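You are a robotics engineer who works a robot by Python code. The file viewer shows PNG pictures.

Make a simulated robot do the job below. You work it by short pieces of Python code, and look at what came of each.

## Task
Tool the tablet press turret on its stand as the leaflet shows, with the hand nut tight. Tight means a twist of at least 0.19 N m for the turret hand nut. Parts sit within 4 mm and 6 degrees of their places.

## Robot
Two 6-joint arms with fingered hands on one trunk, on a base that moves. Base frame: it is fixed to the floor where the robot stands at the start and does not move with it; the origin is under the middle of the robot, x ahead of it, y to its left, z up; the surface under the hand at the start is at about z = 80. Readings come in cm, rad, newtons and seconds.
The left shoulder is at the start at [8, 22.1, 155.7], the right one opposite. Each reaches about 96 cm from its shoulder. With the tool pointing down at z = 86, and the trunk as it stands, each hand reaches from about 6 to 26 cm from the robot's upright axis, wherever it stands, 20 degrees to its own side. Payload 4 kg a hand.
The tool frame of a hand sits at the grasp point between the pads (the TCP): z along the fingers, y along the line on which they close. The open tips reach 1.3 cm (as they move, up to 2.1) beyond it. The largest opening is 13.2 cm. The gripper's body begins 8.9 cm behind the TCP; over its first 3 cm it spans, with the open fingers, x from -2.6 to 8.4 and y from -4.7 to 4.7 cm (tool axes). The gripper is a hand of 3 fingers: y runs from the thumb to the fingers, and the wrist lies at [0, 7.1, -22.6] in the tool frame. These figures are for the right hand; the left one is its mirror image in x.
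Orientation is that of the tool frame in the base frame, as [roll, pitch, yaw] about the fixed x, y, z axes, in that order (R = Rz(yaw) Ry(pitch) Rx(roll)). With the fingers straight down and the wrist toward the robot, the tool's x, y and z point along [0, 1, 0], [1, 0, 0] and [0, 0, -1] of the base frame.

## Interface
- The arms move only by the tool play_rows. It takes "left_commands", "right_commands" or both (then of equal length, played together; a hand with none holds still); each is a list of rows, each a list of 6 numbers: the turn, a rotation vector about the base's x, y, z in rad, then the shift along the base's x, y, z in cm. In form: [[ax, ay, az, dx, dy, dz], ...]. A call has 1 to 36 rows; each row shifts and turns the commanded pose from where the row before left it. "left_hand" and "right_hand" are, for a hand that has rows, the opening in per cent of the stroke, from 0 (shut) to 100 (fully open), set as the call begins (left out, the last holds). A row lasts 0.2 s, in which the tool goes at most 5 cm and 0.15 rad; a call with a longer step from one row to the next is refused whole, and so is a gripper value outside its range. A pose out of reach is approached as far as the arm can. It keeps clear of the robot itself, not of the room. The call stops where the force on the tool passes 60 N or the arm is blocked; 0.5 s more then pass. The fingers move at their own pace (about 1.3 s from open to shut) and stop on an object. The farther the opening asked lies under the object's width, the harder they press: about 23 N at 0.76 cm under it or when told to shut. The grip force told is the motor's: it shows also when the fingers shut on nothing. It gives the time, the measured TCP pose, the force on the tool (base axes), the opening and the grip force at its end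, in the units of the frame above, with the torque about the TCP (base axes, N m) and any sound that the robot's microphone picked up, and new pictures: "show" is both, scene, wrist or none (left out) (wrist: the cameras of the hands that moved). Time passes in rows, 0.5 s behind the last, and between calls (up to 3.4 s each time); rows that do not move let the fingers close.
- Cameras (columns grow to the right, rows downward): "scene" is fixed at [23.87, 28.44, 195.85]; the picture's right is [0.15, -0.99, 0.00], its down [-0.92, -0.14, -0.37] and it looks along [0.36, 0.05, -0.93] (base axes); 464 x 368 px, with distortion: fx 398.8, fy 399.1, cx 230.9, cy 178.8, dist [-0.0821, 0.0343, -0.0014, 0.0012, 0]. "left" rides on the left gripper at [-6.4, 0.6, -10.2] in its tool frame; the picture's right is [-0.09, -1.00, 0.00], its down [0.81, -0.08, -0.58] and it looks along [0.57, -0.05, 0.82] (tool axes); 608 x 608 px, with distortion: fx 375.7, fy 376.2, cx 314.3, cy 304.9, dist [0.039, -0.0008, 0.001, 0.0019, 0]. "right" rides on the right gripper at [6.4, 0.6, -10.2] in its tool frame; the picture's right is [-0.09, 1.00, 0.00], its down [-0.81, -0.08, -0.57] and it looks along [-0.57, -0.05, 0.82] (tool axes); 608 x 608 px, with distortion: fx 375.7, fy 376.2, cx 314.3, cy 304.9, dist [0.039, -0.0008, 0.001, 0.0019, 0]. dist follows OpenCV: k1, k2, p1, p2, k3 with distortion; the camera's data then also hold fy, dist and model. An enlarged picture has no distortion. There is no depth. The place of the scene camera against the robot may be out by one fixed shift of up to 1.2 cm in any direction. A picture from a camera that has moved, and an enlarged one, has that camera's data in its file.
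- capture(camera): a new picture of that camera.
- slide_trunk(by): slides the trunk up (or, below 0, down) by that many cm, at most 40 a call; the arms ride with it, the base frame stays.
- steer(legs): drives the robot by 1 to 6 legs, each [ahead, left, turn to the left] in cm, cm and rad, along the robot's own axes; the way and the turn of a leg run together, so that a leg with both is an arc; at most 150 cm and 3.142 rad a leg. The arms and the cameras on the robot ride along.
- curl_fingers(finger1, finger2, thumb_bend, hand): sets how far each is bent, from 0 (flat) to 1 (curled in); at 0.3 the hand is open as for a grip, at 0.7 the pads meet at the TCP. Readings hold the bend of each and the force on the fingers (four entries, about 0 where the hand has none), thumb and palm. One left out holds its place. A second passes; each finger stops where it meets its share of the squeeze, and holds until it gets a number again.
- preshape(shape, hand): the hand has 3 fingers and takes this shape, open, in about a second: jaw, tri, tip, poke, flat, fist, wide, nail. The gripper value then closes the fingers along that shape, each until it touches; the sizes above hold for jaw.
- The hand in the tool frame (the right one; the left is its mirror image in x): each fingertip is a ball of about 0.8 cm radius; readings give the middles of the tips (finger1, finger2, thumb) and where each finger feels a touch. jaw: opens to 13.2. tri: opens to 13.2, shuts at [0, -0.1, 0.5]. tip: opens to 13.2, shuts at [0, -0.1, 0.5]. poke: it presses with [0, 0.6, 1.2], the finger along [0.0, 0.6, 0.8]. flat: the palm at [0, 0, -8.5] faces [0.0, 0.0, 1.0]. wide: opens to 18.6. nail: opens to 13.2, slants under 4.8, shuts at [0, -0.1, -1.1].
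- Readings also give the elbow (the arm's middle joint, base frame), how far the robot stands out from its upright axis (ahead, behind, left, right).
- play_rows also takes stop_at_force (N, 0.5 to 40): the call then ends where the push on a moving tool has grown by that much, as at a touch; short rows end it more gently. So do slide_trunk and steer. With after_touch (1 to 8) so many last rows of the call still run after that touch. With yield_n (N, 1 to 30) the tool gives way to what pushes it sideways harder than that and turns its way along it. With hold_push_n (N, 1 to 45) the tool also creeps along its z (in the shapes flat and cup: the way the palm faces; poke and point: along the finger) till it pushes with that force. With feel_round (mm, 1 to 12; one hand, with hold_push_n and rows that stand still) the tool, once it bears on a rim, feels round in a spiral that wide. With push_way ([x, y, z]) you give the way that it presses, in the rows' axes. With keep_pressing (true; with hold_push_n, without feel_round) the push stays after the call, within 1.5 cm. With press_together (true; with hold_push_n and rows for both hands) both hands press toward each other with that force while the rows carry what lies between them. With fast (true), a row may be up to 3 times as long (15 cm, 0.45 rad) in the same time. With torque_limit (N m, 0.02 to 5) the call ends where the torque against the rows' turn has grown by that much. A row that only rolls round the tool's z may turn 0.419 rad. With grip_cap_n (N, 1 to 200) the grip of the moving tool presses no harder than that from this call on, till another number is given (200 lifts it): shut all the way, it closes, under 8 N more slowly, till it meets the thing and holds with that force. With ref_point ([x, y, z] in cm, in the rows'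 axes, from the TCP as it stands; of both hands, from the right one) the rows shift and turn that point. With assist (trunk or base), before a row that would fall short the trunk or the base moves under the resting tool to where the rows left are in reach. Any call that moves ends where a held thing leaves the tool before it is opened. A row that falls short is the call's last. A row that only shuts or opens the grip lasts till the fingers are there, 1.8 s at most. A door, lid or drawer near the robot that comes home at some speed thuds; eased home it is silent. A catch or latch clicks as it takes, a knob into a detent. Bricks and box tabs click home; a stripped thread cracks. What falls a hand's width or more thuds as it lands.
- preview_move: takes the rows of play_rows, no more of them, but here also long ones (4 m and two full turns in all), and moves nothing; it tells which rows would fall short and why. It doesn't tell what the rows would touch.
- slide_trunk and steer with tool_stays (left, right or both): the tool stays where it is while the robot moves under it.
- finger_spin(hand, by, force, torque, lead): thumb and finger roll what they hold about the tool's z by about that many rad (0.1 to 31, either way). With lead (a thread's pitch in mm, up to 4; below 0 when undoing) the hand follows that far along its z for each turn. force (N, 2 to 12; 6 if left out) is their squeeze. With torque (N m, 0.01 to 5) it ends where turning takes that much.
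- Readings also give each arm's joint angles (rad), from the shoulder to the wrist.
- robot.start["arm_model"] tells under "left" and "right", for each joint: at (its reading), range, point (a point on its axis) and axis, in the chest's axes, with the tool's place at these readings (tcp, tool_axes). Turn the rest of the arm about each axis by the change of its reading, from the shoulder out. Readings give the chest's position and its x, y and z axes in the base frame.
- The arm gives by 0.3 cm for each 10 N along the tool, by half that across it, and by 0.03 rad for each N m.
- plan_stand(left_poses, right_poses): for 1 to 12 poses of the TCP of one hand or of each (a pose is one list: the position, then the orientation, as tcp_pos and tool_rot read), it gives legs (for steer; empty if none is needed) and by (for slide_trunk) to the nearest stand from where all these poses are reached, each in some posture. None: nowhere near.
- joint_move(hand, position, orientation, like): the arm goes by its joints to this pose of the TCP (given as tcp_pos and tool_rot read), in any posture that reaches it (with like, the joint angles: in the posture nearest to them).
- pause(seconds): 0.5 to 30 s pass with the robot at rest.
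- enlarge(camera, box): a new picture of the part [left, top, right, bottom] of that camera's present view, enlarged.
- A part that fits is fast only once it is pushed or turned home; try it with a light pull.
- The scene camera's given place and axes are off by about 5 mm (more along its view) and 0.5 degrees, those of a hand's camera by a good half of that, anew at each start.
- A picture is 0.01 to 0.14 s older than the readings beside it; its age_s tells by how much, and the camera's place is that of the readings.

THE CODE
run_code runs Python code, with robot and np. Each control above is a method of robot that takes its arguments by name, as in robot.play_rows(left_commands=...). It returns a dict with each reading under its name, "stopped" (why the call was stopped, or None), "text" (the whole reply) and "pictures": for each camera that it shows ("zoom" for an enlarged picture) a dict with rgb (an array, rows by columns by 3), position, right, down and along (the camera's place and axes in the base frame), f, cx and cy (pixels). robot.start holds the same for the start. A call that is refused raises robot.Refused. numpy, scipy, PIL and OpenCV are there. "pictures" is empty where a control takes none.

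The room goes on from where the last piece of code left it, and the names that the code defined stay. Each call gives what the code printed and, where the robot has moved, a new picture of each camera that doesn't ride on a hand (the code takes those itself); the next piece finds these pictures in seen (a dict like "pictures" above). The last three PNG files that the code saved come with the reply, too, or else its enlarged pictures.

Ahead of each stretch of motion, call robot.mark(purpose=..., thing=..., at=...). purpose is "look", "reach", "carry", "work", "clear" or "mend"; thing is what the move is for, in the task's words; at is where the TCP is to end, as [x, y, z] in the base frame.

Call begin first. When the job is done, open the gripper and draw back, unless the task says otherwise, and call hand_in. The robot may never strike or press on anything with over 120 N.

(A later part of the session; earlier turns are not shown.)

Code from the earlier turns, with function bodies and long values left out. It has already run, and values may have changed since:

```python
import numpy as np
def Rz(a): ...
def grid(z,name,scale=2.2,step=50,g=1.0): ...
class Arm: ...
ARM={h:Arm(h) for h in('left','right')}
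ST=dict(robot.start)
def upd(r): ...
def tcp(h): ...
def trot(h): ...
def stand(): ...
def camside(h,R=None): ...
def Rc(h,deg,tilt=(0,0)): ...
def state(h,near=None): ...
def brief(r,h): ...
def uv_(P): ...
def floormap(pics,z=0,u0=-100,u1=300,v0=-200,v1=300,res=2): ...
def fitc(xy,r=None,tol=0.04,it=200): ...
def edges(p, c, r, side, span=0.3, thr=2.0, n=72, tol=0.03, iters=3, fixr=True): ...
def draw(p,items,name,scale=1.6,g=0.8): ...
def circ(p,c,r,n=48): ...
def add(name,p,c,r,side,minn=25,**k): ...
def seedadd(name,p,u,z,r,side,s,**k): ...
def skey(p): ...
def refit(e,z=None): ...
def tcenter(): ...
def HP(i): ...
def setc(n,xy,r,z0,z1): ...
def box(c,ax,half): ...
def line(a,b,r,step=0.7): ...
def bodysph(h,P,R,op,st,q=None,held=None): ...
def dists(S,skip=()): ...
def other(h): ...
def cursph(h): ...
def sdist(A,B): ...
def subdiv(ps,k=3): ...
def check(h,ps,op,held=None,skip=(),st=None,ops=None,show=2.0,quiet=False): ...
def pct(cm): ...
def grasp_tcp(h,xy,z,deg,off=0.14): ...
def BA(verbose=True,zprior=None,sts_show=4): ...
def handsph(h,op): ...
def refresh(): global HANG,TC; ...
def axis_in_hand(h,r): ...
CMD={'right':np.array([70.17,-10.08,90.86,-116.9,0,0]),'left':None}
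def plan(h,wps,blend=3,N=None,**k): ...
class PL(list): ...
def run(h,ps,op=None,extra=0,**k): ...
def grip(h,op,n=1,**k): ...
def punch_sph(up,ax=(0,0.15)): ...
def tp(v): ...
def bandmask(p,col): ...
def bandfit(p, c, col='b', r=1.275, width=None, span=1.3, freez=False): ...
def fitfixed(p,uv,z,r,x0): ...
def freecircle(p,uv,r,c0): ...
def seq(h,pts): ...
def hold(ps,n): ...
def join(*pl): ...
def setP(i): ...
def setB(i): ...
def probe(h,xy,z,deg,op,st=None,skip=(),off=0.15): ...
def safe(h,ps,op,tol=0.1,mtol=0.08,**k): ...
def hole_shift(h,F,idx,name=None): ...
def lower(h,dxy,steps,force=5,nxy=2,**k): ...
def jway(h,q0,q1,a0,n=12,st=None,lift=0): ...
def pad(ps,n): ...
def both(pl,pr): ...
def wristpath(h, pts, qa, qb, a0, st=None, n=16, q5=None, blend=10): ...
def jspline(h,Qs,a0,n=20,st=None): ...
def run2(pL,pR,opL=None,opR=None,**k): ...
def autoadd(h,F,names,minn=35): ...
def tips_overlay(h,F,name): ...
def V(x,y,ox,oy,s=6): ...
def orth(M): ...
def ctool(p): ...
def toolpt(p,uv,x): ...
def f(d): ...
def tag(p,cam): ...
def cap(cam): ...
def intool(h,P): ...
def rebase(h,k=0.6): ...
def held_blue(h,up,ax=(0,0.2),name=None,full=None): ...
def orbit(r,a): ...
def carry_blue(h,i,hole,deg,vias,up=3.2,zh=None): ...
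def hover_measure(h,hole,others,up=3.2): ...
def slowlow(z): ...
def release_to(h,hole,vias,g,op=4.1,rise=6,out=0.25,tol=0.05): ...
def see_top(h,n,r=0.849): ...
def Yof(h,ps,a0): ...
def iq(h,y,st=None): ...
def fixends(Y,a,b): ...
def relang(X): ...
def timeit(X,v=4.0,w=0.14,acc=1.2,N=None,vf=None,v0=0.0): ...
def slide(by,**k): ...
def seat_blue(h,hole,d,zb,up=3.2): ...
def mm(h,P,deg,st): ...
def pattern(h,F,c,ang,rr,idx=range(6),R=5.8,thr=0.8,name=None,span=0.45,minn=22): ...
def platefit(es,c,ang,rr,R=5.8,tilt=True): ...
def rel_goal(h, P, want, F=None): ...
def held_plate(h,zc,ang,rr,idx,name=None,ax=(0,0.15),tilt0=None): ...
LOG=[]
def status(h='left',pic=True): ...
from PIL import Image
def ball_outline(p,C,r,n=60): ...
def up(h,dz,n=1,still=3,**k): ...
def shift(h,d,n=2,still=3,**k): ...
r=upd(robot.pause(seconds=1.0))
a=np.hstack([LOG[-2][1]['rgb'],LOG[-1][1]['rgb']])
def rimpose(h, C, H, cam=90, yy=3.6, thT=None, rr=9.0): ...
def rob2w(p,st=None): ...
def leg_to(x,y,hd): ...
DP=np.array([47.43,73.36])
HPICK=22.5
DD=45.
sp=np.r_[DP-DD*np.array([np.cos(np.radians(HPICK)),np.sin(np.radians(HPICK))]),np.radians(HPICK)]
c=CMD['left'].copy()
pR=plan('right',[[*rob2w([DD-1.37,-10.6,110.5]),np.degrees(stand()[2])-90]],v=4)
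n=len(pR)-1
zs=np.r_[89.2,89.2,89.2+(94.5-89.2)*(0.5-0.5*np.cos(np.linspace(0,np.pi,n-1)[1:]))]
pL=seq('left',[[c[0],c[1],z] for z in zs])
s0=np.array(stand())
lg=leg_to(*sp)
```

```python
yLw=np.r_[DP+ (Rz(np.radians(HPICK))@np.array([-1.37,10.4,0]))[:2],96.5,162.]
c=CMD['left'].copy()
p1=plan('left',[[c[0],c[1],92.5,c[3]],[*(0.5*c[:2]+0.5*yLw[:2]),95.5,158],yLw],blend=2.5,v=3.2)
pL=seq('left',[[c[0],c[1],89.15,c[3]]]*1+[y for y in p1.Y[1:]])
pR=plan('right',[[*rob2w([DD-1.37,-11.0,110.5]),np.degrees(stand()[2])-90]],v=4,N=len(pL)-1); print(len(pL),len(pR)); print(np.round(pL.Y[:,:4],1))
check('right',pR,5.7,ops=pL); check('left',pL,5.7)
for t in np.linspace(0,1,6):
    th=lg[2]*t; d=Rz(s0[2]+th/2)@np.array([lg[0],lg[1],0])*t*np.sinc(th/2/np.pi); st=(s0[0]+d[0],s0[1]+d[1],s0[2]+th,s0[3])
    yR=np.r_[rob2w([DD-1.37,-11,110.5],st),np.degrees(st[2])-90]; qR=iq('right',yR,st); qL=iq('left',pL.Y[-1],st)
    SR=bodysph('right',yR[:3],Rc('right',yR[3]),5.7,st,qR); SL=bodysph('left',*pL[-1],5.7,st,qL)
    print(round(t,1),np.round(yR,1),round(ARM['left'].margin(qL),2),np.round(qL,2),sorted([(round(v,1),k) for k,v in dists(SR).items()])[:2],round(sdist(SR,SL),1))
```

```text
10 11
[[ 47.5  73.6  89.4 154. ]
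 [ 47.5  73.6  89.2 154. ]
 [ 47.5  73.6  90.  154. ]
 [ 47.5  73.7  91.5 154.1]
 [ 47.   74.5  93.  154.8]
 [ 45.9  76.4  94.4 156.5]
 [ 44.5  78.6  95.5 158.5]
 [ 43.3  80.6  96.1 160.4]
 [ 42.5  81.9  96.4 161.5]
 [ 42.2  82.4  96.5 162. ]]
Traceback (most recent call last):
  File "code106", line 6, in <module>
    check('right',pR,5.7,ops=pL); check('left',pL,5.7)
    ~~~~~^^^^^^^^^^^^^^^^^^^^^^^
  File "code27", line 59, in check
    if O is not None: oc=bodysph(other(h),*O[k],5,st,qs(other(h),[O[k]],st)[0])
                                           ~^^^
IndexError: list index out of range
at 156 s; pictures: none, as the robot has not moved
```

```python
p1=plan('left',[[c[0],c[1],93.0,c[3]],[*(0.5*c[:2]+0.5*yLw[:2]),95.8,158],yLw],blend=2.5,v=3.2,N=9)
pL=seq('left',[[c[0],c[1],89.15,c[3]]]*1+[y for y in p1.Y[1:]])
pR=plan('right',[[*rob2w([DD-1.37,-11.0,110.5]),np.degrees(stand()[2])-90]],v=4,N=len(pL)-1); print(len(pL),len(pR)); print(np.round(pL.Y[:,:4],1))
check('right',pR,5.7,ops=pL); check('left',pL,5.7)
for t in np.linspace(0,1,6):
    th=lg[2]*t; d=Rz(s0[2]+th/2)@np.array([lg[0],lg[1],0])*t*np.sinc(th/2/np.pi); st=(s0[0]+d[0],s0[1]+d[1],s0[2]+th,s0[3])
    yR=np.r_[rob2w([DD-1.37,-11,110.5],st),np.degrees(st[2])-90]; qR=iq('right',yR,st); qL=iq('left',pL.Y[-1],st)
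    SR=bodysph('right',yR[:3],Rc('right',yR[3]),5.7,st,qR); SL=bodysph('left',*pL[-1],5.7,st,qL)
    print(round(t,1),np.round(yR,1),round(ARM['left'].margin(qL),2),np.round(qL,2),sorted([(round(v,1),k) for k,v in dists(SR).items()])[:2],round(sdist(SR,SL),1))
```

```text
11 11
[[ 47.5  73.6  89.4 154. ]
 [ 47.5  73.6  89.2 154. ]
 [ 47.5  73.6  89.9 154. ]
 [ 47.5  73.6  91.2 154. ]
 [ 47.3  74.   92.8 154.4]
 [ 46.6  75.2  94.  155.4]
 [ 45.4  77.1  95.2 157.1]
 [ 44.2  79.2  95.9 159. ]
 [ 43.1  80.9  96.3 160.6]
 [ 42.4  82.   96.4 161.6]
 [ 42.2  82.4  96.5 162. ]]
right rows 10 joint margin 0.16 at 10.0 elbow min 2.16 max joint step 0.11 near: {}
left rows 10 joint margin 0.12 at 10.0 elbow min 1.45 max joint step 0.05 near: {'dthub': (0.68, 1.7)}
0.0 [ 56.9   9.7 110.5 -81.5] 0.12 [ 0.88  0.18  0.    1.54 -0.17 -1.04 -2.88] [(np.float64(18.3), 'r1'), (np.float64(18.7), 'r0')] 34.2
0.2 [ 56.6  20.4 110.5 -78.7] 0.28 [ 0.68  0.01  0.    1.74 -0.27 -1.1  -2.72] [(np.float64(12.5), 'hex'), (np.float64(12.8), 'stud')] 32.0
0.4 [ 55.8  31.1 110.5 -75.9] 0.49 [ 0.42 -0.11  0.    1.87 -0.4  -1.18 -2.51] [(np.float64(3.4), 'stud'), (np.float64(4.2), 'hex')] 30.2
0.6 [ 54.5  41.7 110.5 -73.1] 0.64 [ 0.11 -0.18  0.    1.93 -0.52 -1.29 -2.27] [(np.float64(7.3), 'hex'), (np.float64(7.3), 'stud')] 27.4
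0.8 [ 52.7  52.2 110.5 -70.3] 0.57 [-0.21 -0.16  0.    1.91 -0.62 -1.44 -2.03] [(np.float64(15.8), 'hex'), (np.float64(16.3), 'stud')] 17.2
1.0 [ 50.4  62.7 110.5 -67.5] 0.42 [-0.51 -0.08  0.    1.83 -0.68 -1.59 -1.84] [(np.float64(21.8), 'dthub'), (np.float64(24.3), 'stud')] 7.4
at 156 s; pictures: none, as the robot has not moved
```

```python
yLw[3]=165
p1=plan('left',[[c[0],c[1],93.0,c[3]],[*(0.5*c[:2]+0.5*yLw[:2]),95.8,159.5],yLw],blend=2.5,v=3.2,N=9)
pL=seq('left',[[c[0],c[1],89.1,c[3]]]*1+[y for y in p1.Y[1:]]); assert len(pL)==len(pR)
robot.mark(purpose='mend',thing='die table',at=[float(v) for v in yLw[:3]])
r=run2(pL,pR,5.7,5.7)
Image.fromarray(cap('left')['rgb']).save('l.png')
```

```text
t 159.1 stop None left tcp [42.01, 82.62, 96.34] cam 165.0 z-axis [-0.004 -0.001 -1.   ] F [0.6, 0.2, 0.3] T [0.03, 0.03, 0.0] open 5.68 grip 0.1 q [0.876, 0.183, 0.0, 1.522, -0.211, -1.037, -2.815] chest 154.43
  >> left joints allow a turn about the tool's z of: [0.0, -1.92]
  >> right joints allow a turn about the tool's z of: [1.047, -0.175]
   err [-0.174  0.176 -0.16   0.046 -0.001  0.004]
t 159.1 stop None right tcp [56.96, 9.8, 110.63] cam -81.6 z-axis [ 0.004  0.005 -1.   ] F [0.2, 0.6, -0.3] T [-0.02, 0.01, -0.02] open 5.66 grip 0.1 q [-0.368, -0.099, 0.0, 2.279, -0.234, -1.513, -2.838] chest 154.43
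  >> left joints allow a turn about the tool's z of: [0.0, -1.92]
  >> right joints allow a turn about the tool's z of: [1.047, -0.175]
   err [ 0.06   0.081  0.13  -0.184  0.005 -0.004]
at 159 s; pictures: scene, l.png
```

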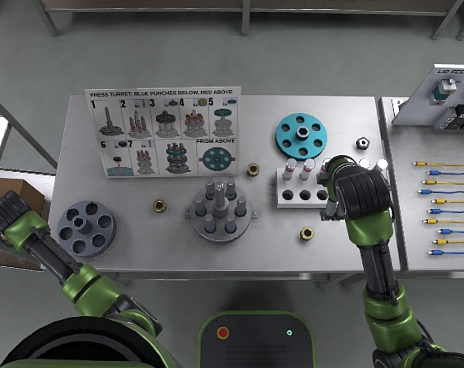

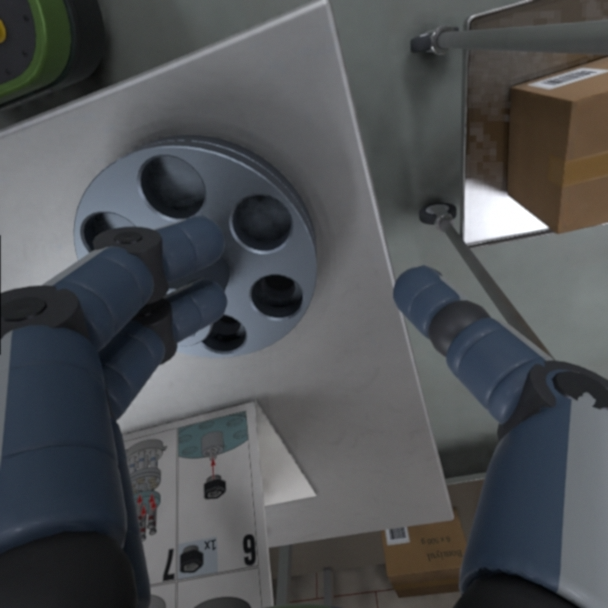

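```python
r=robot.enlarge(camera='left',box=[150,125,330,290]); p=tag(r['pictures']['zoom'],'left'); grid(p,'z1.png',2.0,g=0.6)
r=robot.enlarge(camera='scene',box=[50,190,130,265]); p2=tag(r['pictures']['zoom'],'scene'); grid(p2,'z2.png',2.0,g=0.6)
```

```text
at 159 s; pictures: z1.png, z2.png
```

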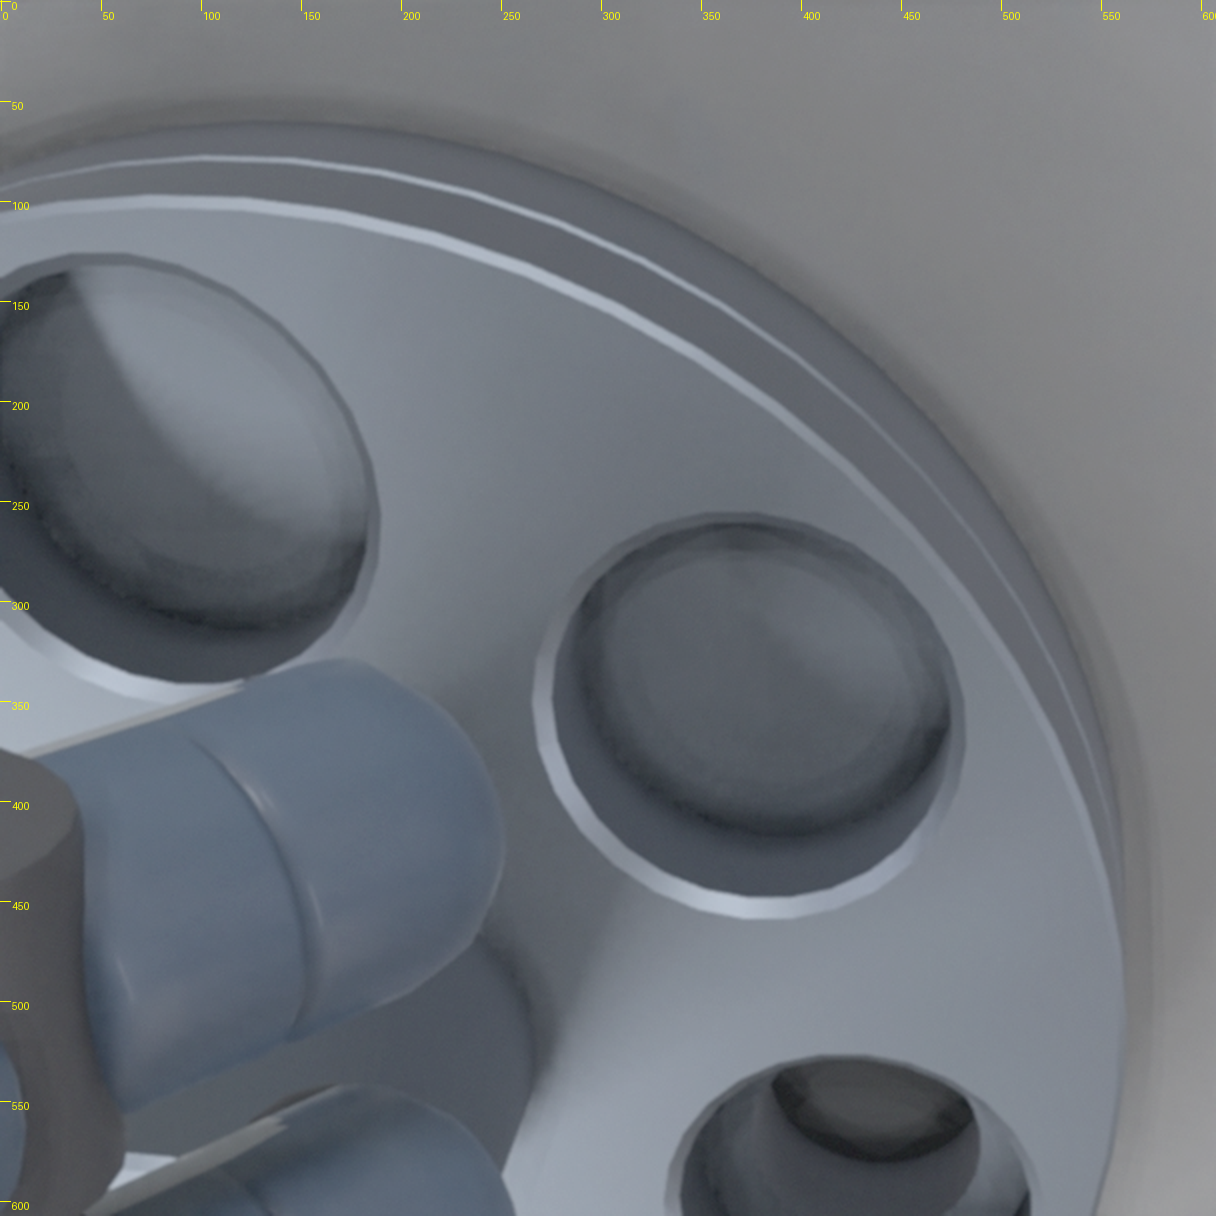

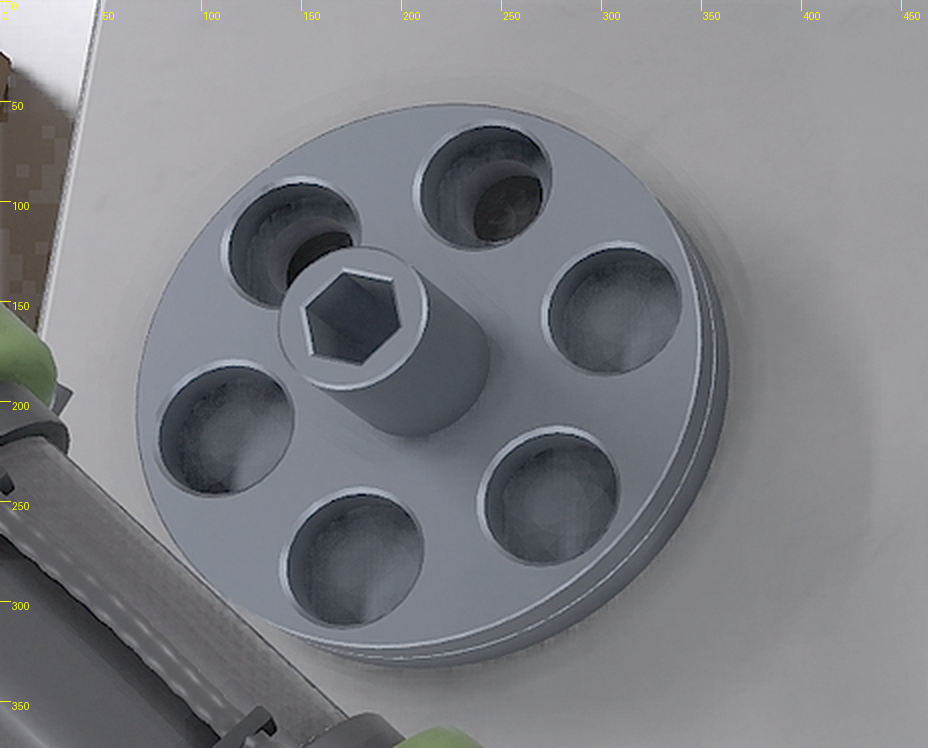

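```python
robot.mark(purpose='reach',thing='die table',at=[50.4,62.7,110.5])
r=upd(robot.steer(legs=[leg_to(*sp)],tool_stays='left'))
print(r['stopped'],r['robot x, y, heading'],sp); brief(r,'left'); brief(r,'right')
CMD['right']=state('right',near=-67); print(CMD, state('left',near=165))
```

```text
None [5.62, 56.03, 0.39] [ 5.855 56.139  0.393]
t 168.3 stop None left tcp [41.99, 82.6, 96.31] cam 165.0 z-axis [-0.005 -0.    -1.   ] F [0.7, 0.0, 0.5] T [-0.03, -0.03, 0.02] open 5.68 grip 0.0 q [-0.508, -0.068, 0.0, 1.815, -0.689, -1.614, -1.798] chest 154.46
t 168.3 stop None right tcp [50.36, 62.66, 110.44] cam -67.8 z-axis [ 0.002  0.004 -1.   ] F [-0.3, -0.7, 0.0] T [-0.02, -0.02, -0.01] open 5.66 grip 0.0 q [-0.367, -0.101, 0.0, 2.279, -0.232, -1.511, -2.838] chest 154.46
{'right': array([ 50.36 ,  62.66 , 110.44 , -67.781,   0.004,  -0.002]), 'left': array([ 42.184,  82.444,  96.5  , 165.   ,   0.   ,   0.   ])} [ 41.99   82.6    96.31  165.046  -0.      0.005]
at 168 s; pictures: scene
```

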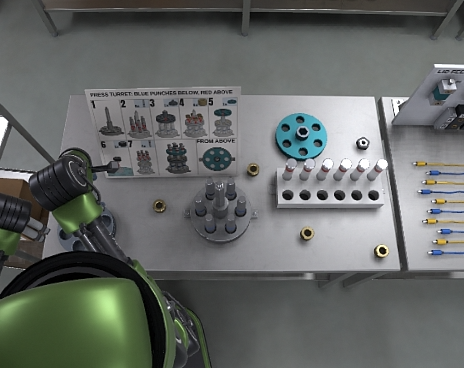

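```python
CMD['right']=np.r_[rob2w([DD-1.37,-11.0,110.5]),np.degrees(stand()[2])-90,0,0]; print(CMD['right'])
for h in('right','left'):
    F=cap(h); c0=np.r_[DP,83.55]; es=pattern(h,F,c0,-2.8,2.09,minn=25,span=0.5,name=h+'.png'); x=platefit(es,c0,-2.8,2.09,tilt=False)
```

```text
[ 50.156  62.444 110.5   -67.655   0.      0.   ]
  hole 0 [-0.16  0.31] 2.096 68
  hole 1 [-0.17  0.33] 2.098 63
  hole 2 [-0.19  0.33] 2.098 48
  hole 3 [-0.2   0.31] 2.096 62
  hole 4 [-0.2  0.3] 2.099 68
  hole 5 [-0.17  0.29] 2.097 67
plate [47.26 73.61 83.68] angle -2.81 tilt [-0. -0.] r 2.09 med 0.004
  hole 0 [-0.05  0.16] 2.077 48
  hole 1 [-0.05  0.14] 2.085 66
  hole 2 [-0.04  0.14] 2.085 71
  hole 3 [-0.02  0.15] 2.087 61
  hole 4 [-0.04  0.15] 2.078 38
plate [47.42 73.49 83.5 ] angle -2.78 tilt [-0.  0.] r 2.089 med 0.0038
at 168 s; pictures: right.png, left.png
```

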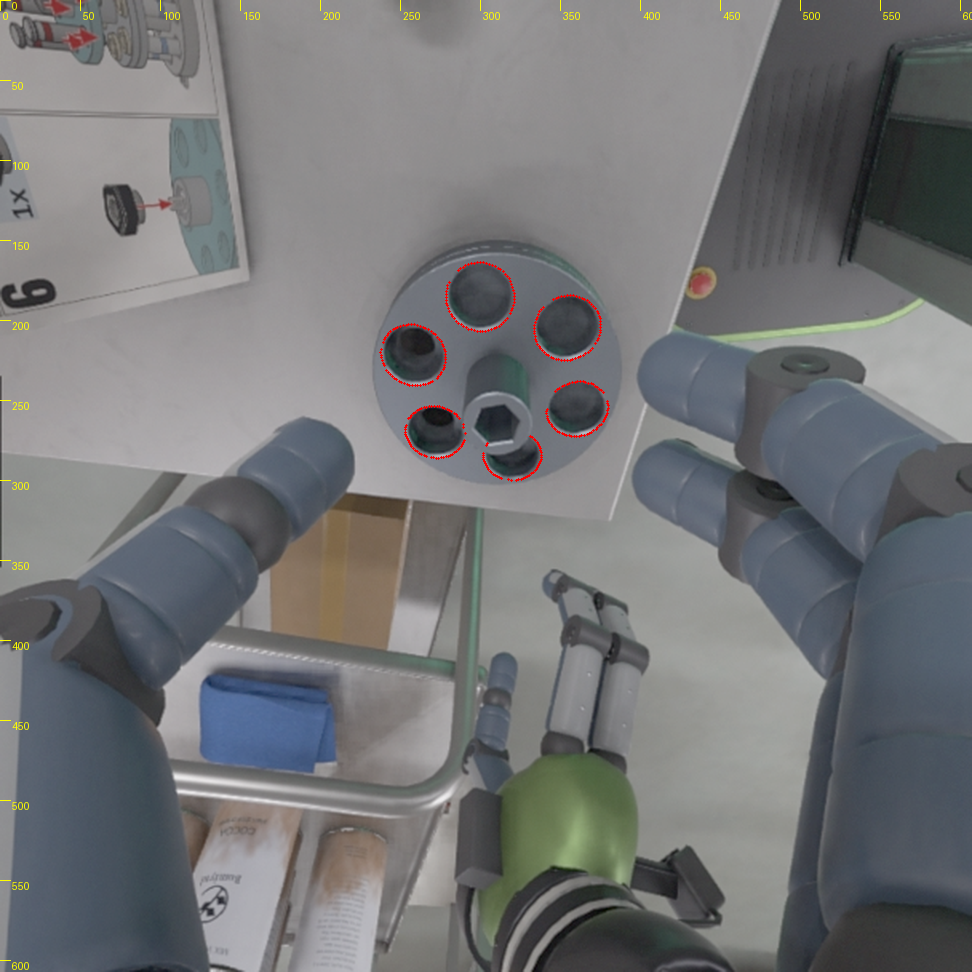

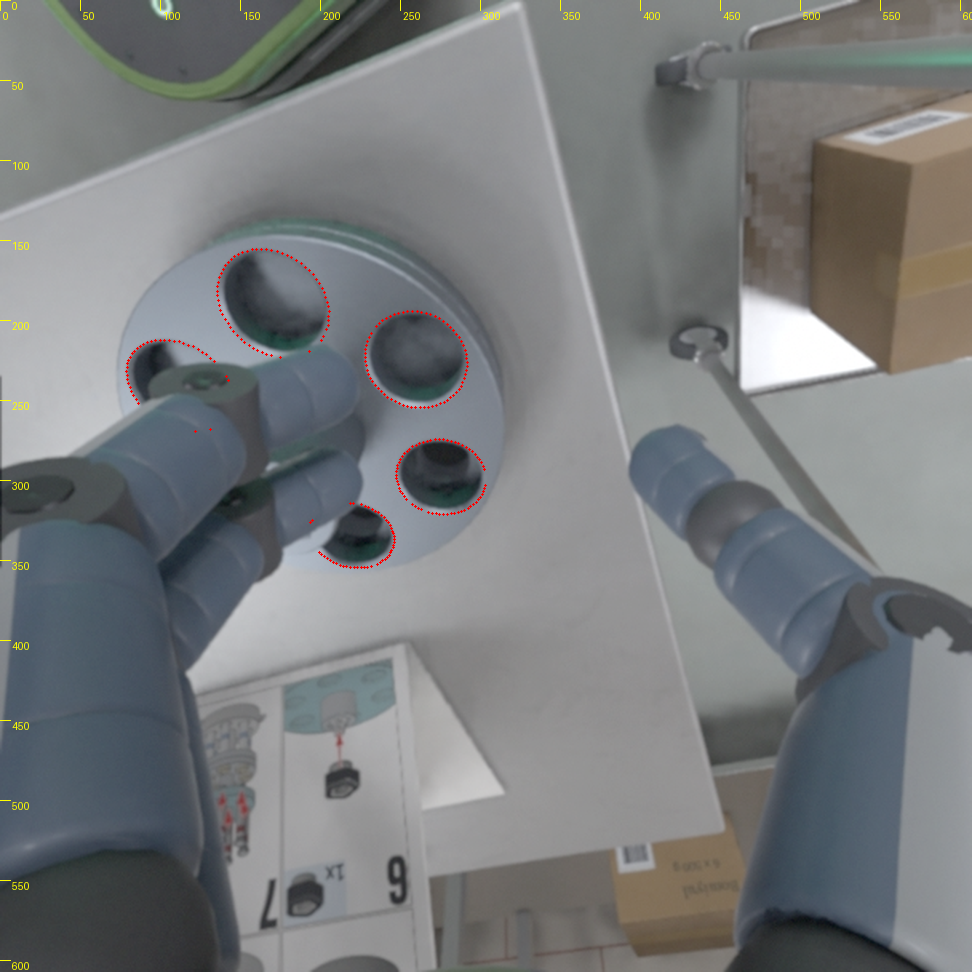

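```python
DP=np.array([47.37,73.5]); setc('dt',DP,8.3,80,83.6); setc('dthub',DP,2.1,80,89.3)
s=stand(); print(s)
for ch in(150,140,135,129.4):
    st=(*s[:3],ch); q=iq('left',CMD['left'],st); yR=CMD['right'].copy(); yR[2]+=ch-s[3]; qR=iq('right',yR,st)
    SL=bodysph('left',CMD['left'][:3],Rc('left',165),5.7,st,q); SR=bodysph('right',yR[:3],Rc('right',yR[3]),5.7,st,qR)
    print(ch,np.round(q,2),round(ARM['left'].margin(q),2),round(sdist(SL,SR),1),sorted([(round(float(v),1),k) for k,v in dists(SR).items()])[:3],sorted([(round(float(v),1),k) for k,v in dists(SL).items()])[:3])
```

```text
(5.62, 56.03, 0.39, 154.06)
150 [-0.5  -0.05  0.    1.92 -0.69 -1.71 -1.88] 0.3 6.9 [(18.3, 'dthub'), (21.5, 'strut'), (21.8, 'dt')] [(7.6, 'dthub'), (11.6, 'dt'), (14.9, 'bench')]
140 [-0.5   0.04  0.    2.13 -0.74 -1.94 -2.08] 0.07 6.2 [(10.6, 'dthub'), (11.9, 'dt'), (14.9, 'bench')] [(7.6, 'dthub'), (11.6, 'dt'), (14.9, 'bench')]
135 [-0.5   0.12  0.    2.2  -0.79 -2.05 -2.2 ] -0.04 6.9 [(7.2, 'dt'), (8.6, 'dthub'), (9.9, 'bench')] [(7.6, 'dthub'), (11.6, 'dt'), (14.9, 'bench')]
129.4 [-0.5   0.23  0.    2.27 -0.87 -2.16 -2.35] -0.16 9.4 [(2.7, 'dt'), (4.3, 'bench'), (8.5, 'dthub')] [(7.6, 'dthub'), (11.6, 'dt'), (14.9, 'bench')]
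at 168 s; pictures: none, as the robot has not moved
```

```python
HP_=np.degrees(stand()[2]); ERR={'left':np.array([-0.17,0.17,-0.17]),'right':np.array([0.08,0.08,0.08])}
def pre(h,z,gap):
    y,_=rimpose(h,[*DP,z],HP_); a=np.radians(y[3]); y[:2]+=gap*np.array([np.cos(a),np.sin(a)]); return y
yL=pre('left',83.7,1.3); yR=pre('right',83.5+24.6,1.3); print(yL,yR)
pL=plan('left',[[yL[0]-0.4,yL[1]+0.9,89,120],yL],blend=3,v=4); pR=plan('right',[yR],N=len(pL)-1)
safe('left',pL,5.7,ops=pR); safe('right',pR,5.7,ops=pL)
robot.mark(purpose='reach',thing='die table',at=[float(v) for v in yL[:3]])
r=run2(pL,pR)
s=stand()
for ch in(154,140,129.4):
    st=(*s[:3],ch); q=iq('left',CMD['left'],st); y=CMD['right'].copy(); y[2]+=ch-s[3]; qR=iq('right',y,st)
    SL=bodysph('left',CMD['left'][:3],Rc('left',CMD['left'][3]),5.7,st,q); SR=bodysph('right',y[:3],Rc('right',y[3]),5.7,st,qR)
    print(ch,np.round(q,2),round(ARM['left'].margin(q),2),round(sdist(SL,SR),1),sorted([(round(float(v),1),k) for k,v in dists(SR).items()])[:3],sorted([(round(float(v),1),k) for k,v in dists(SL).items()])[:3])
```

```text
[ 42.302  82.235  83.7   112.345] [ 49.91   63.726 108.1   -67.655]
left rows 11 joint margin 0.39 at 0.0 elbow min 1.53 max joint step 0.13 near: {'dt': (1.01, 11.0)}
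right rows 11 joint margin 0.16 at 0.0 elbow min 2.21 max joint step 0.01 near: {}
t 171.9 stop None left tcp [42.09, 82.69, 83.53] cam 112.2 z-axis [-0.006  0.005 -1.   ] F [0.9, 0.6, -0.6] T [0.01, 0.01, 0.03] open 5.68 grip 0.0 q [-0.398, -0.154, 0.0, 1.522, -0.379, -0.75, -2.553] chest 154.46
  >> left joints allow a turn about the tool's z of: [0.175, -5.76]
  >> right joints allow a turn about the tool's z of: [1.047, -0.175]
   err [-0.212  0.455 -0.17  -0.183  0.005  0.006]
t 171.9 stop None right tcp [50.05, 64.11, 108.29] cam -67.8 z-axis [ 0.002  0.004 -1.   ] F [-0.3, 0.2, 0.3] T [0.03, -0.01, -0.01] open 5.66 grip 0.1 q [-0.407, -0.11, 0.0, 2.213, -0.258, -1.445, -2.787] chest 154.46
  >> left joints allow a turn about the tool's z of: [0.175, -5.76]
  >> right joints allow a turn about the tool's z of: [1.047, -0.175]
   err [ 0.14   0.384  0.19  -0.127  0.004 -0.002]
154 [-0.39 -0.15  0.    1.53 -0.36 -0.75 -2.56] 0.44 13.3 [(19.2, 'dthub'), (22.8, 'strut'), (23.2, 'dt')] [(1.0, 'dt'), (2.1, 'bench'), (6.1, 'dthub')]
140 [-0.39 -0.19  0.    1.98 -0.27 -1.14 -2.72] 0.29 11.8 [(8.3, 'dthub'), (9.3, 'dt'), (12.5, 'bench')] [(1.0, 'dt'), (2.1, 'bench'), (6.1, 'dthub')]
129.4 [-0.39 -0.11  0.    2.22 -0.25 -1.46 -2.8 ] 0.2 10.0 [(1.0, 'dt'), (1.9, 'bench'), (5.8, 'dthub')] [(1.0, 'dt'), (2.1, 'bench'), (6.1, 'dthub')]
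at 172 s; pictures: scene
```

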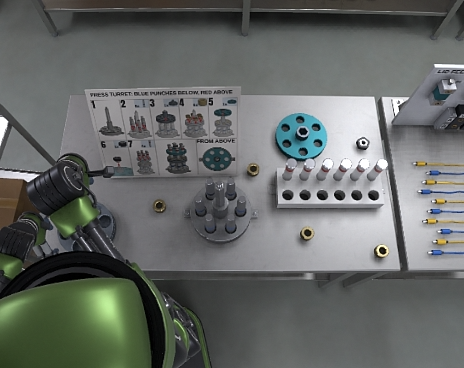

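```python
def see_dt(h,c0,ang,name=None,tilt=False,rr=2.09,span=0.5,idx=range(6),minn=28):
    F=cap(h); es=pattern(h,F,np.array(c0,float),ang,rr,minn=minn,span=span,name=name,idx=idx); x=platefit(es,np.array(c0,float),ang,rr,tilt=tilt)
    t=F['Rt'].T@(x[:3]-F['tcp']); print('   in',h,'hand',np.round(t,2)); return x,t,F
xr,tr_,_=see_dt('right',[*DP,83.55],-2.8); xl,tl_,_=see_dt('left',[*DP,83.55],-2.8,name='left.png')
gap=min(np.hypot(tr_[0]-t[0],tr_[1]-t[1]) for t in ST['right_fingertips'])-9.1; print('gap',gap)
if gap>0.5:
    robot.mark(purpose='reach',thing='die table',at=[49.9,63.7,83.5])
    r=slide(-24.6,tool_stays='left')
    xr,tr_,_=see_dt('right',[*DP,83.55],-2.8,name='right.png'); xl,tl_,_=see_dt('left',[*DP,83.55],-2.8)
```

```text
hole 0 [-0.14 -0.07] 2.086 71
  hole 1 [-0.13 -0.08] 2.085 64
  hole 2 [ 0.15 -0.29] 2.155 30
  hole 3 [-0.11 -0.07] 2.087 66
  hole 4 [-0.12 -0.06] 2.085 69
  hole 5 [-0.14 -0.06] 2.086 68
plate [47.23 73.47 83.45] angle -2.86 tilt [-0. -0.] r 2.092 med 0.0039
   in right hand [-9.67 -0.88 24.71]
  hole 0 [ 0.18 -0.33] 2.107 72
  hole 1 [ 0.16 -0.27] 2.108 72
  hole 2 [ 0.1  -0.26] 2.112 68
  hole 3 [ 0.06 -0.3 ] 2.111 65
  hole 4 [ 0.07 -0.36] 2.109 69
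plate [47.4  73.34 83.66] angle -2.93 tilt [0. 0.] r 2.087 med 0.004
   in left hand [10.5  -1.36  0.04]
gap 0.42719781228478837
at 172 s; pictures: left.png
```

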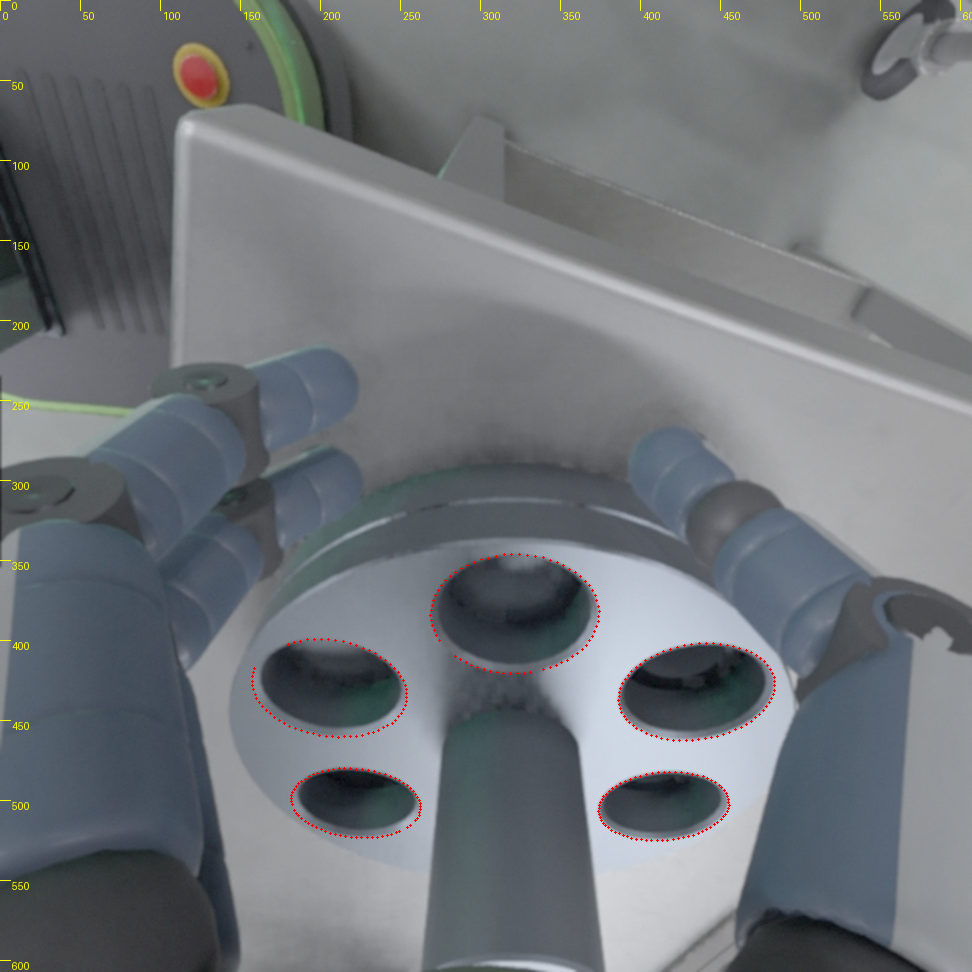

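```python
robot.mark(purpose='reach',thing='die table',at=[49.9,63.7,83.5])
r=slide(-24.6,tool_stays='left')
xr,tr_,_=see_dt('right',[*DP,83.55],-2.8,name='right.png'); xl,tl_,_=see_dt('left',[*DP,83.55],-2.8)
print(CMD)
```

```text
t 176.2 stop None left tcp [42.01, 82.66, 83.63] cam 112.3 z-axis [-0.005  0.005 -1.   ] F [-0.7, 0.6, 0.4] T [0.03, 0.01, -0.01] open 5.68 grip 0.1 q [-0.396, -0.119, 0.0, 2.22, -0.255, -1.45, -2.805] chest 129.77
t 176.2 stop None right tcp [50.03, 64.19, 83.59] cam -67.8 z-axis [ 0.002  0.004 -1.   ] F [0.2, 0.4, 0.7] T [-0.02, -0.02, -0.04] open 5.66 grip 0.1 q [-0.405, -0.112, 0.0, 2.213, -0.258, -1.443, -2.787] chest 129.77
  hole 0 [-0.28  0.1 ] 2.105 72
  hole 1 [-0.3   0.15] 2.109 59
  hole 3 [-0.38  0.12] 2.111 63
  hole 4 [-0.36  0.07] 2.109 66
  hole 5 [-0.3   0.06] 2.108 70
plate [47.08 73.47 83.64] angle -2.8 tilt [0.    0.001] r 2.089 med 0.0035
   in right hand [-9.8  -0.98  0.14]
  hole 0 [ 0.05 -0.14] 2.091 72
  hole 1 [ 0.05 -0.12] 2.092 72
  hole 2 [ 0.03 -0.12] 2.1 64
  hole 3 [ 0.02 -0.14] 2.096 54
  hole 4 [ 0.02 -0.16] 2.095 66
plate [47.38 73.42 83.59] angle -2.83 tilt [0. 0.] r 2.087 med 0.0039
   in left hand [10.54 -1.36  0.1 ]
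{'right': array([ 49.91 ,  63.726,  83.5  , -67.655,   0.   ,   0.   ]), 'left': array([ 42.302,  82.235,  83.7  , 112.345,   0.   ,   0.   ])}
at 176 s; pictures: scene, right.png
```

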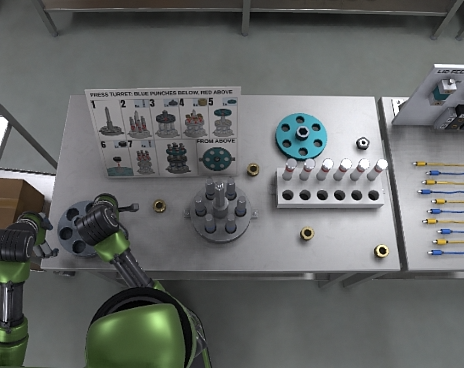

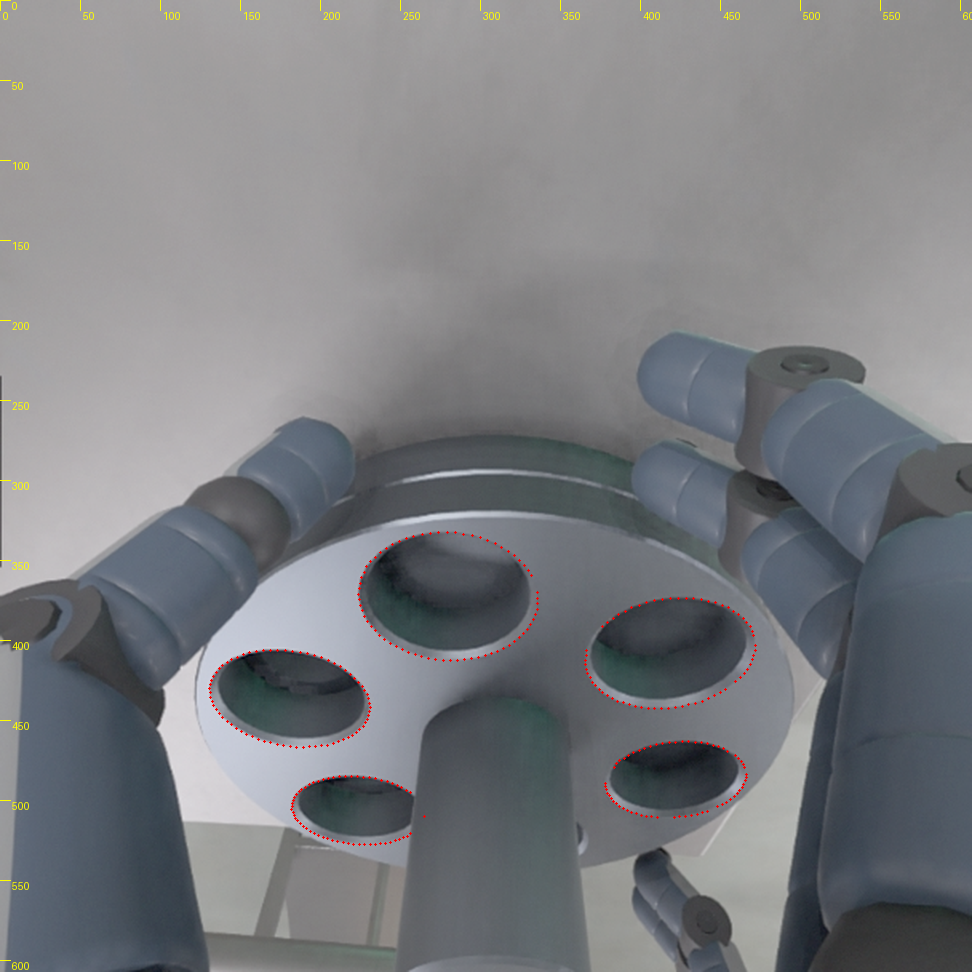

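```python
def goal_from(h,t,want):
    d=Rc(h,CMD[h][3])@(np.array(t)-np.array(want)); y=CMD[h].copy(); y[:3]+=d; return y
yL=goal_from('left',tl_,[9.1,-1.35,-1.55]); yR=goal_from('right',tr_,[-9.1,-1.35,-1.55]); print(yL,yR)
pL=plan('left',[yL],N=4); pR=plan('right',[yR],N=4)
robot.mark(purpose='reach',thing='die table',at=[float(v) for v in yL[:3]])
r=run2(pL,pR)
for h in('left','right'): print(ST[h+'_fingertips'],ST[h+'_finger forces'])
xr,tr_,_=see_dt('right',[*DP,83.55],-2.8,name='right.png'); xl,tl_,_=see_dt('left',[*DP,83.55],-2.8,name='left.png')
for h,t in(('left',tl_),('right',tr_)): print(h,[round(float(np.hypot(t[0]-a[0],t[1]-a[1])),2) for a in ST[h+'_fingertips']])
```

```text
[ 42.859  80.908  82.045 112.345   0.      0.   ] [ 49.305  64.236  81.808 -67.655   0.      0.   ]
t 177.4 stop None left tcp [42.53, 81.19, 81.91] cam 112.3 z-axis [-0.005  0.005 -1.   ] F [0.3, -1.0, -0.3] T [0.0, 0.02, -0.01] open 5.68 grip 0.0 q [-0.44, -0.122, 0.0, 2.171, -0.284, -1.41, -2.754] chest 129.77
  >> left joints allow a turn about the tool's z of: [0.175, -1.047]
  >> right joints allow a turn about the tool's z of: [1.047, -0.175]
   err [-0.329  0.282 -0.135 -0.011  0.005  0.005]
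t 177.4 stop None right tcp [49.51, 64.66, 81.93] cam -67.8 z-axis [ 0.002  0.004 -1.   ] F [0.8, -0.7, 0.0] T [0.0, 0.02, -0.01] open 5.66 grip 0.1 q [-0.431, -0.129, 0.0, 2.175, -0.278, -1.398, -2.751] chest 129.77
  >> left joints allow a turn about the tool's z of: [0.175, -1.047]
  >> right joints allow a turn about the tool's z of: [1.047, -0.175]
   err [ 0.205  0.424  0.122 -0.127  0.004 -0.002]
[[-1.22, 3.66, 0.45], [1.23, 3.69, 0.46], [-0.02, -3.78, 0.37]] [0.1, 0.0, 0.0, 0.0, 0.0, 0.0]
[[1.24, 3.56, 0.51], [-1.22, 3.53, 0.46], [0.0, -3.71, 0.39]] [0.0, 0.1, 0.0, 0.0, 0.0, 0.1]
  hole 0 [-0.32  0.08] 2.103 59
  hole 1 [-0.34  0.13] 2.107 55
  hole 3 [-0.42  0.11] 2.111 67
  hole 4 [-0.39  0.06] 2.109 66
  hole 5 [-0.35  0.04] 2.106 69
plate [47.04 73.47 83.62] angle -2.82 tilt [0.    0.001] r 2.089 med 0.0036
   in right hand [-9.03 -1.26 -1.62]
  hole 0 [-0.01 -0.17] 2.072 62
  hole 1 [ 0.01 -0.2 ] 2.071 51
  hole 2 [ 0.03 -0.19] 2.081 61
  hole 3 [ 0.04 -0.15] 2.077 62
  hole 4 [ 0.02 -0.13] 2.075 65
plate [47.42 73.27 83.51] angle -2.91 tilt [0. 0.] r 2.086 med 0.0042
   in left hand [ 9.06 -1.39 -1.59]
left [11.45, 9.33, 9.39]
right [11.35, 9.17, 9.36]
at 177 s; pictures: scene, right.png, left.png
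```

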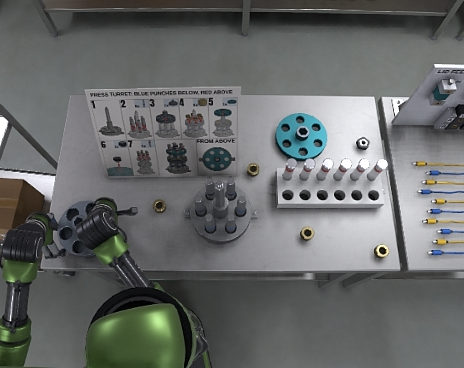

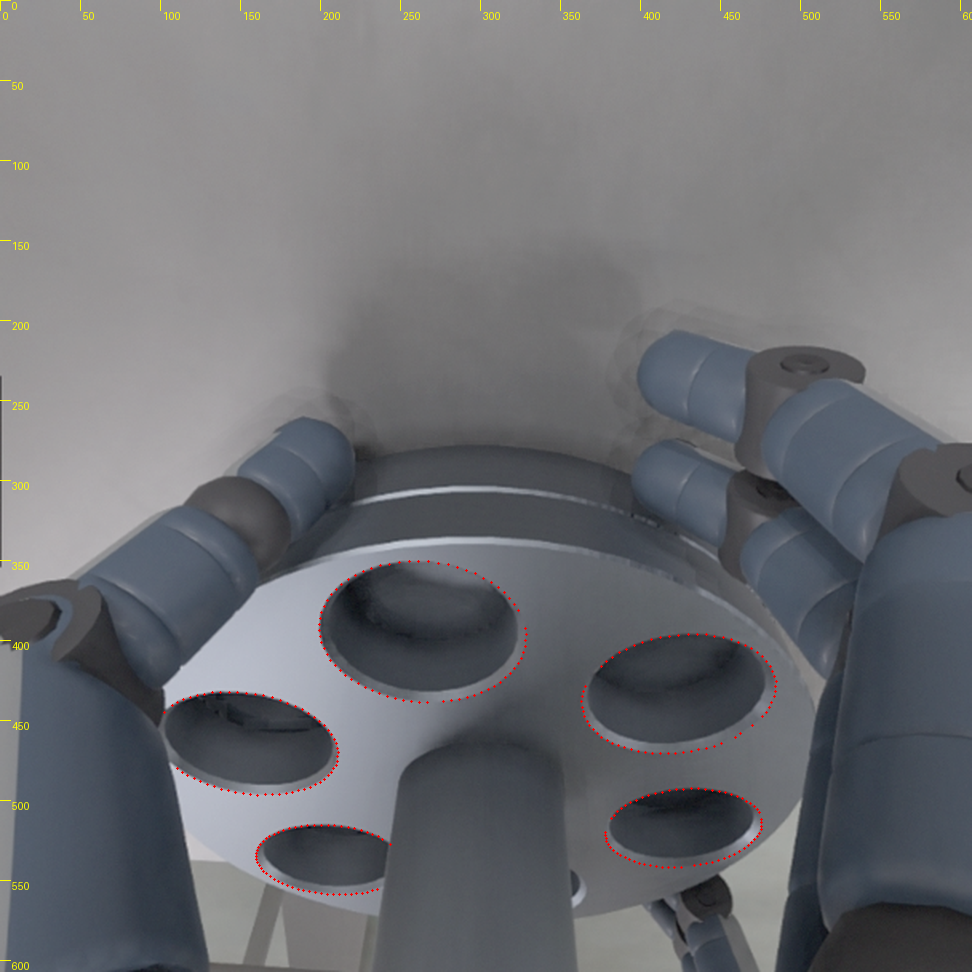

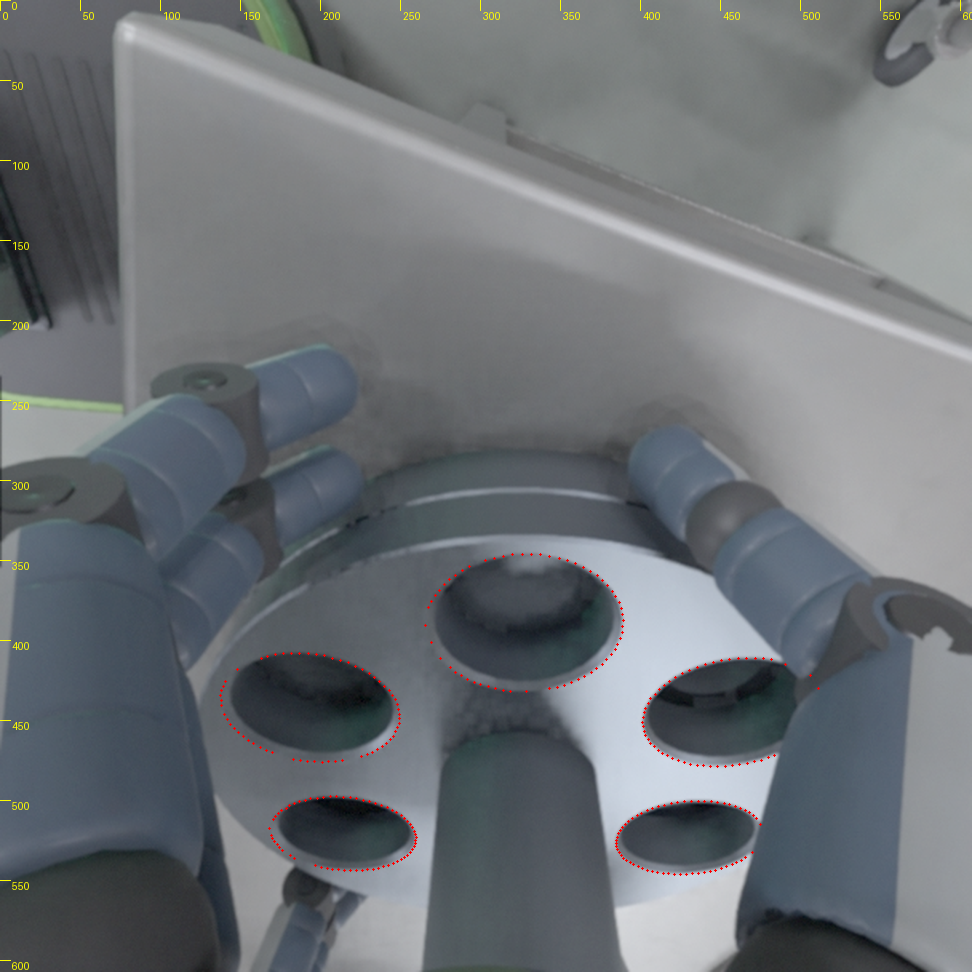

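```python
def two(rows,N,ref=None,**k):
    if ref is None: ref=(tcp('left')-tcp('right'))/2
    r=upd(robot.play_rows(left_commands=rows,right_commands=rows,hold_push_n=N,press_together=True,ref_point=[float(v) for v in ref],**k)); rep2(r); return r
def rep2(r=None):
    r=r or ST; print('t',ST['clock'],'stop',r.get('stopped'),'chest',ST['chest position'][2],'base',ST['robot x, y, heading'])
    for h in('left','right'):
        print('  ',h,ST[h+'_tcp_pos'],'cam',round(camside(h),1),'z-axis',np.round(trot(h)[:,2],3),'F',r.get(h+'_mean force',ST[h+'_wrist_force']),'T',ST[h+'_wrist_torque'],'open',ST[h+'_opening'],'ff',ST[h+'_finger forces'])
        print('      tips',ST[h+'_fingertips'],'touch',r.get(h+'_touch'))
    if 'text' in r:
        for l in r['text'].split('\n'):
            if not l.startswith(('left_','right_','clock','trunk','robot x','stands','chest')): print('   >>',l)
robot.mark(purpose='reach',thing='die table',at=[42.8,80.6,81.9])
r=two([[0.]*6]*5,20)
```

```text
t 179.0 stop None chest 129.88 base [5.62, 56.02, 0.39]
   left [42.66, 80.78, 81.94] cam 113.3 z-axis [-0.01   0.013 -1.   ] F [-6.16, 13.54, 0.78] T [0.06, -0.03, 0.47] open 5.82 ff [0.1, 3.8, 0.1, 0.1, 16.0, 0.0]
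      tips [[-1.22, 3.66, 0.45], [1.26, 3.76, 0.55], [-0.05, -3.76, 0.47]] touch [None, [1.63, 3.4, 0.57], [0.67, -3.79, 0.38]]
   right [49.2, 65.15, 81.93] cam -69.0 z-axis [ 0.005  0.001 -1.   ] F [4.71, -13.65, 1.56] T [0.05, -0.01, -0.5] open 5.8 ff [0.0, 2.8, 0.0, 0.1, 15.8, 0.0]
      tips [[1.24, 3.56, 0.51], [-1.19, 3.78, 0.56], [-0.01, -3.76, 0.37]] touch [None, [-1.69, 3.41, 0.63], [-0.59, -3.75, 0.2]]
   >> left joints allow a turn about the tool's z of: [0.175, -1.047]
   >> right joints allow a turn about the tool's z of: [1.047, -0.175]
at 179 s; pictures: scene
```

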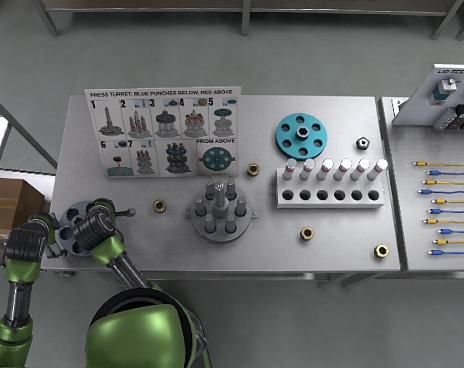

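```python
r=two([[0.]*6]*6,42)
xr,tr_,_=see_dt('right',[*DP,83.55],-2.8,name='right.png',tilt=True); xl,tl_,_=see_dt('left',[*DP,83.55],-2.8,tilt=True)
```

```text
t 180.8 stop None chest 129.88 base [5.63, 56.02, 0.39]
   left [42.81, 80.6, 81.94] cam 114.5 z-axis [-0.013  0.022 -1.   ] F [-15.02, 34.32, 3.19] T [1.05, 0.48, 2.02] open 5.83 ff [0.0, 4.0, 0.1, 0.0, 13.1, 0.0]
      tips [[-1.03, 3.41, 0.5], [1.15, 3.99, 0.58], [-0.02, -3.86, 0.39]] touch [None, [1.57, 3.74, 0.52], [0.45, -3.66, 0.32]]
   right [48.96, 65.23, 81.89] cam -69.8 z-axis [ 0.004 -0.013 -1.   ] F [13.0, -35.01, 2.6] T [-1.19, -0.34, -2.33] open 5.82 ff [0.0, 5.8, 0.0, 0.0, 24.9, 0.0]
      tips [[1.14, 3.63, 0.49], [-1.25, 3.64, 0.53], [-0.01, -3.9, 0.45]] touch [None, [-1.59, 3.49, 0.55], [-0.71, -4.22, -0.04]]
   >> left joints allow a turn about the tool's z of: [0.175, -1.047]
   >> right joints allow a turn about the tool's z of: [1.047, -0.175]
  hole 0 [-0.2  -0.06] 2.08 57
  hole 1 [-0.19 -0.05] 2.089 52
  hole 3 [-0.14 -0.04] 2.083 61
  hole 4 [-0.14 -0.03] 2.077 65
  hole 5 [-0.19 -0.04] 2.076 71
plate [47.18 73.54 83.5 ] angle -2.85 tilt [0.003 0.   ] r 2.089 med 0.0032
   in right hand [-8.39 -1.2  -1.8 ]
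  hole 0 [ 0.11 -0.33] 2.112 65
  hole 1 [ 0.07 -0.27] 2.103 48
  hole 2 [ 0.02 -0.24] 2.104 62
  hole 3 [ 0.   -0.26] 2.105 55
  hole 4 [ 0.01 -0.32] 2.107 68
plate [47.36 73.29 83.61] angle -2.9 tilt [-0.002 -0.003] r 2.088 med 0.0041
   in left hand [ 8.44 -1.14 -1.74]
at 181 s; pictures: scene, right.png
```

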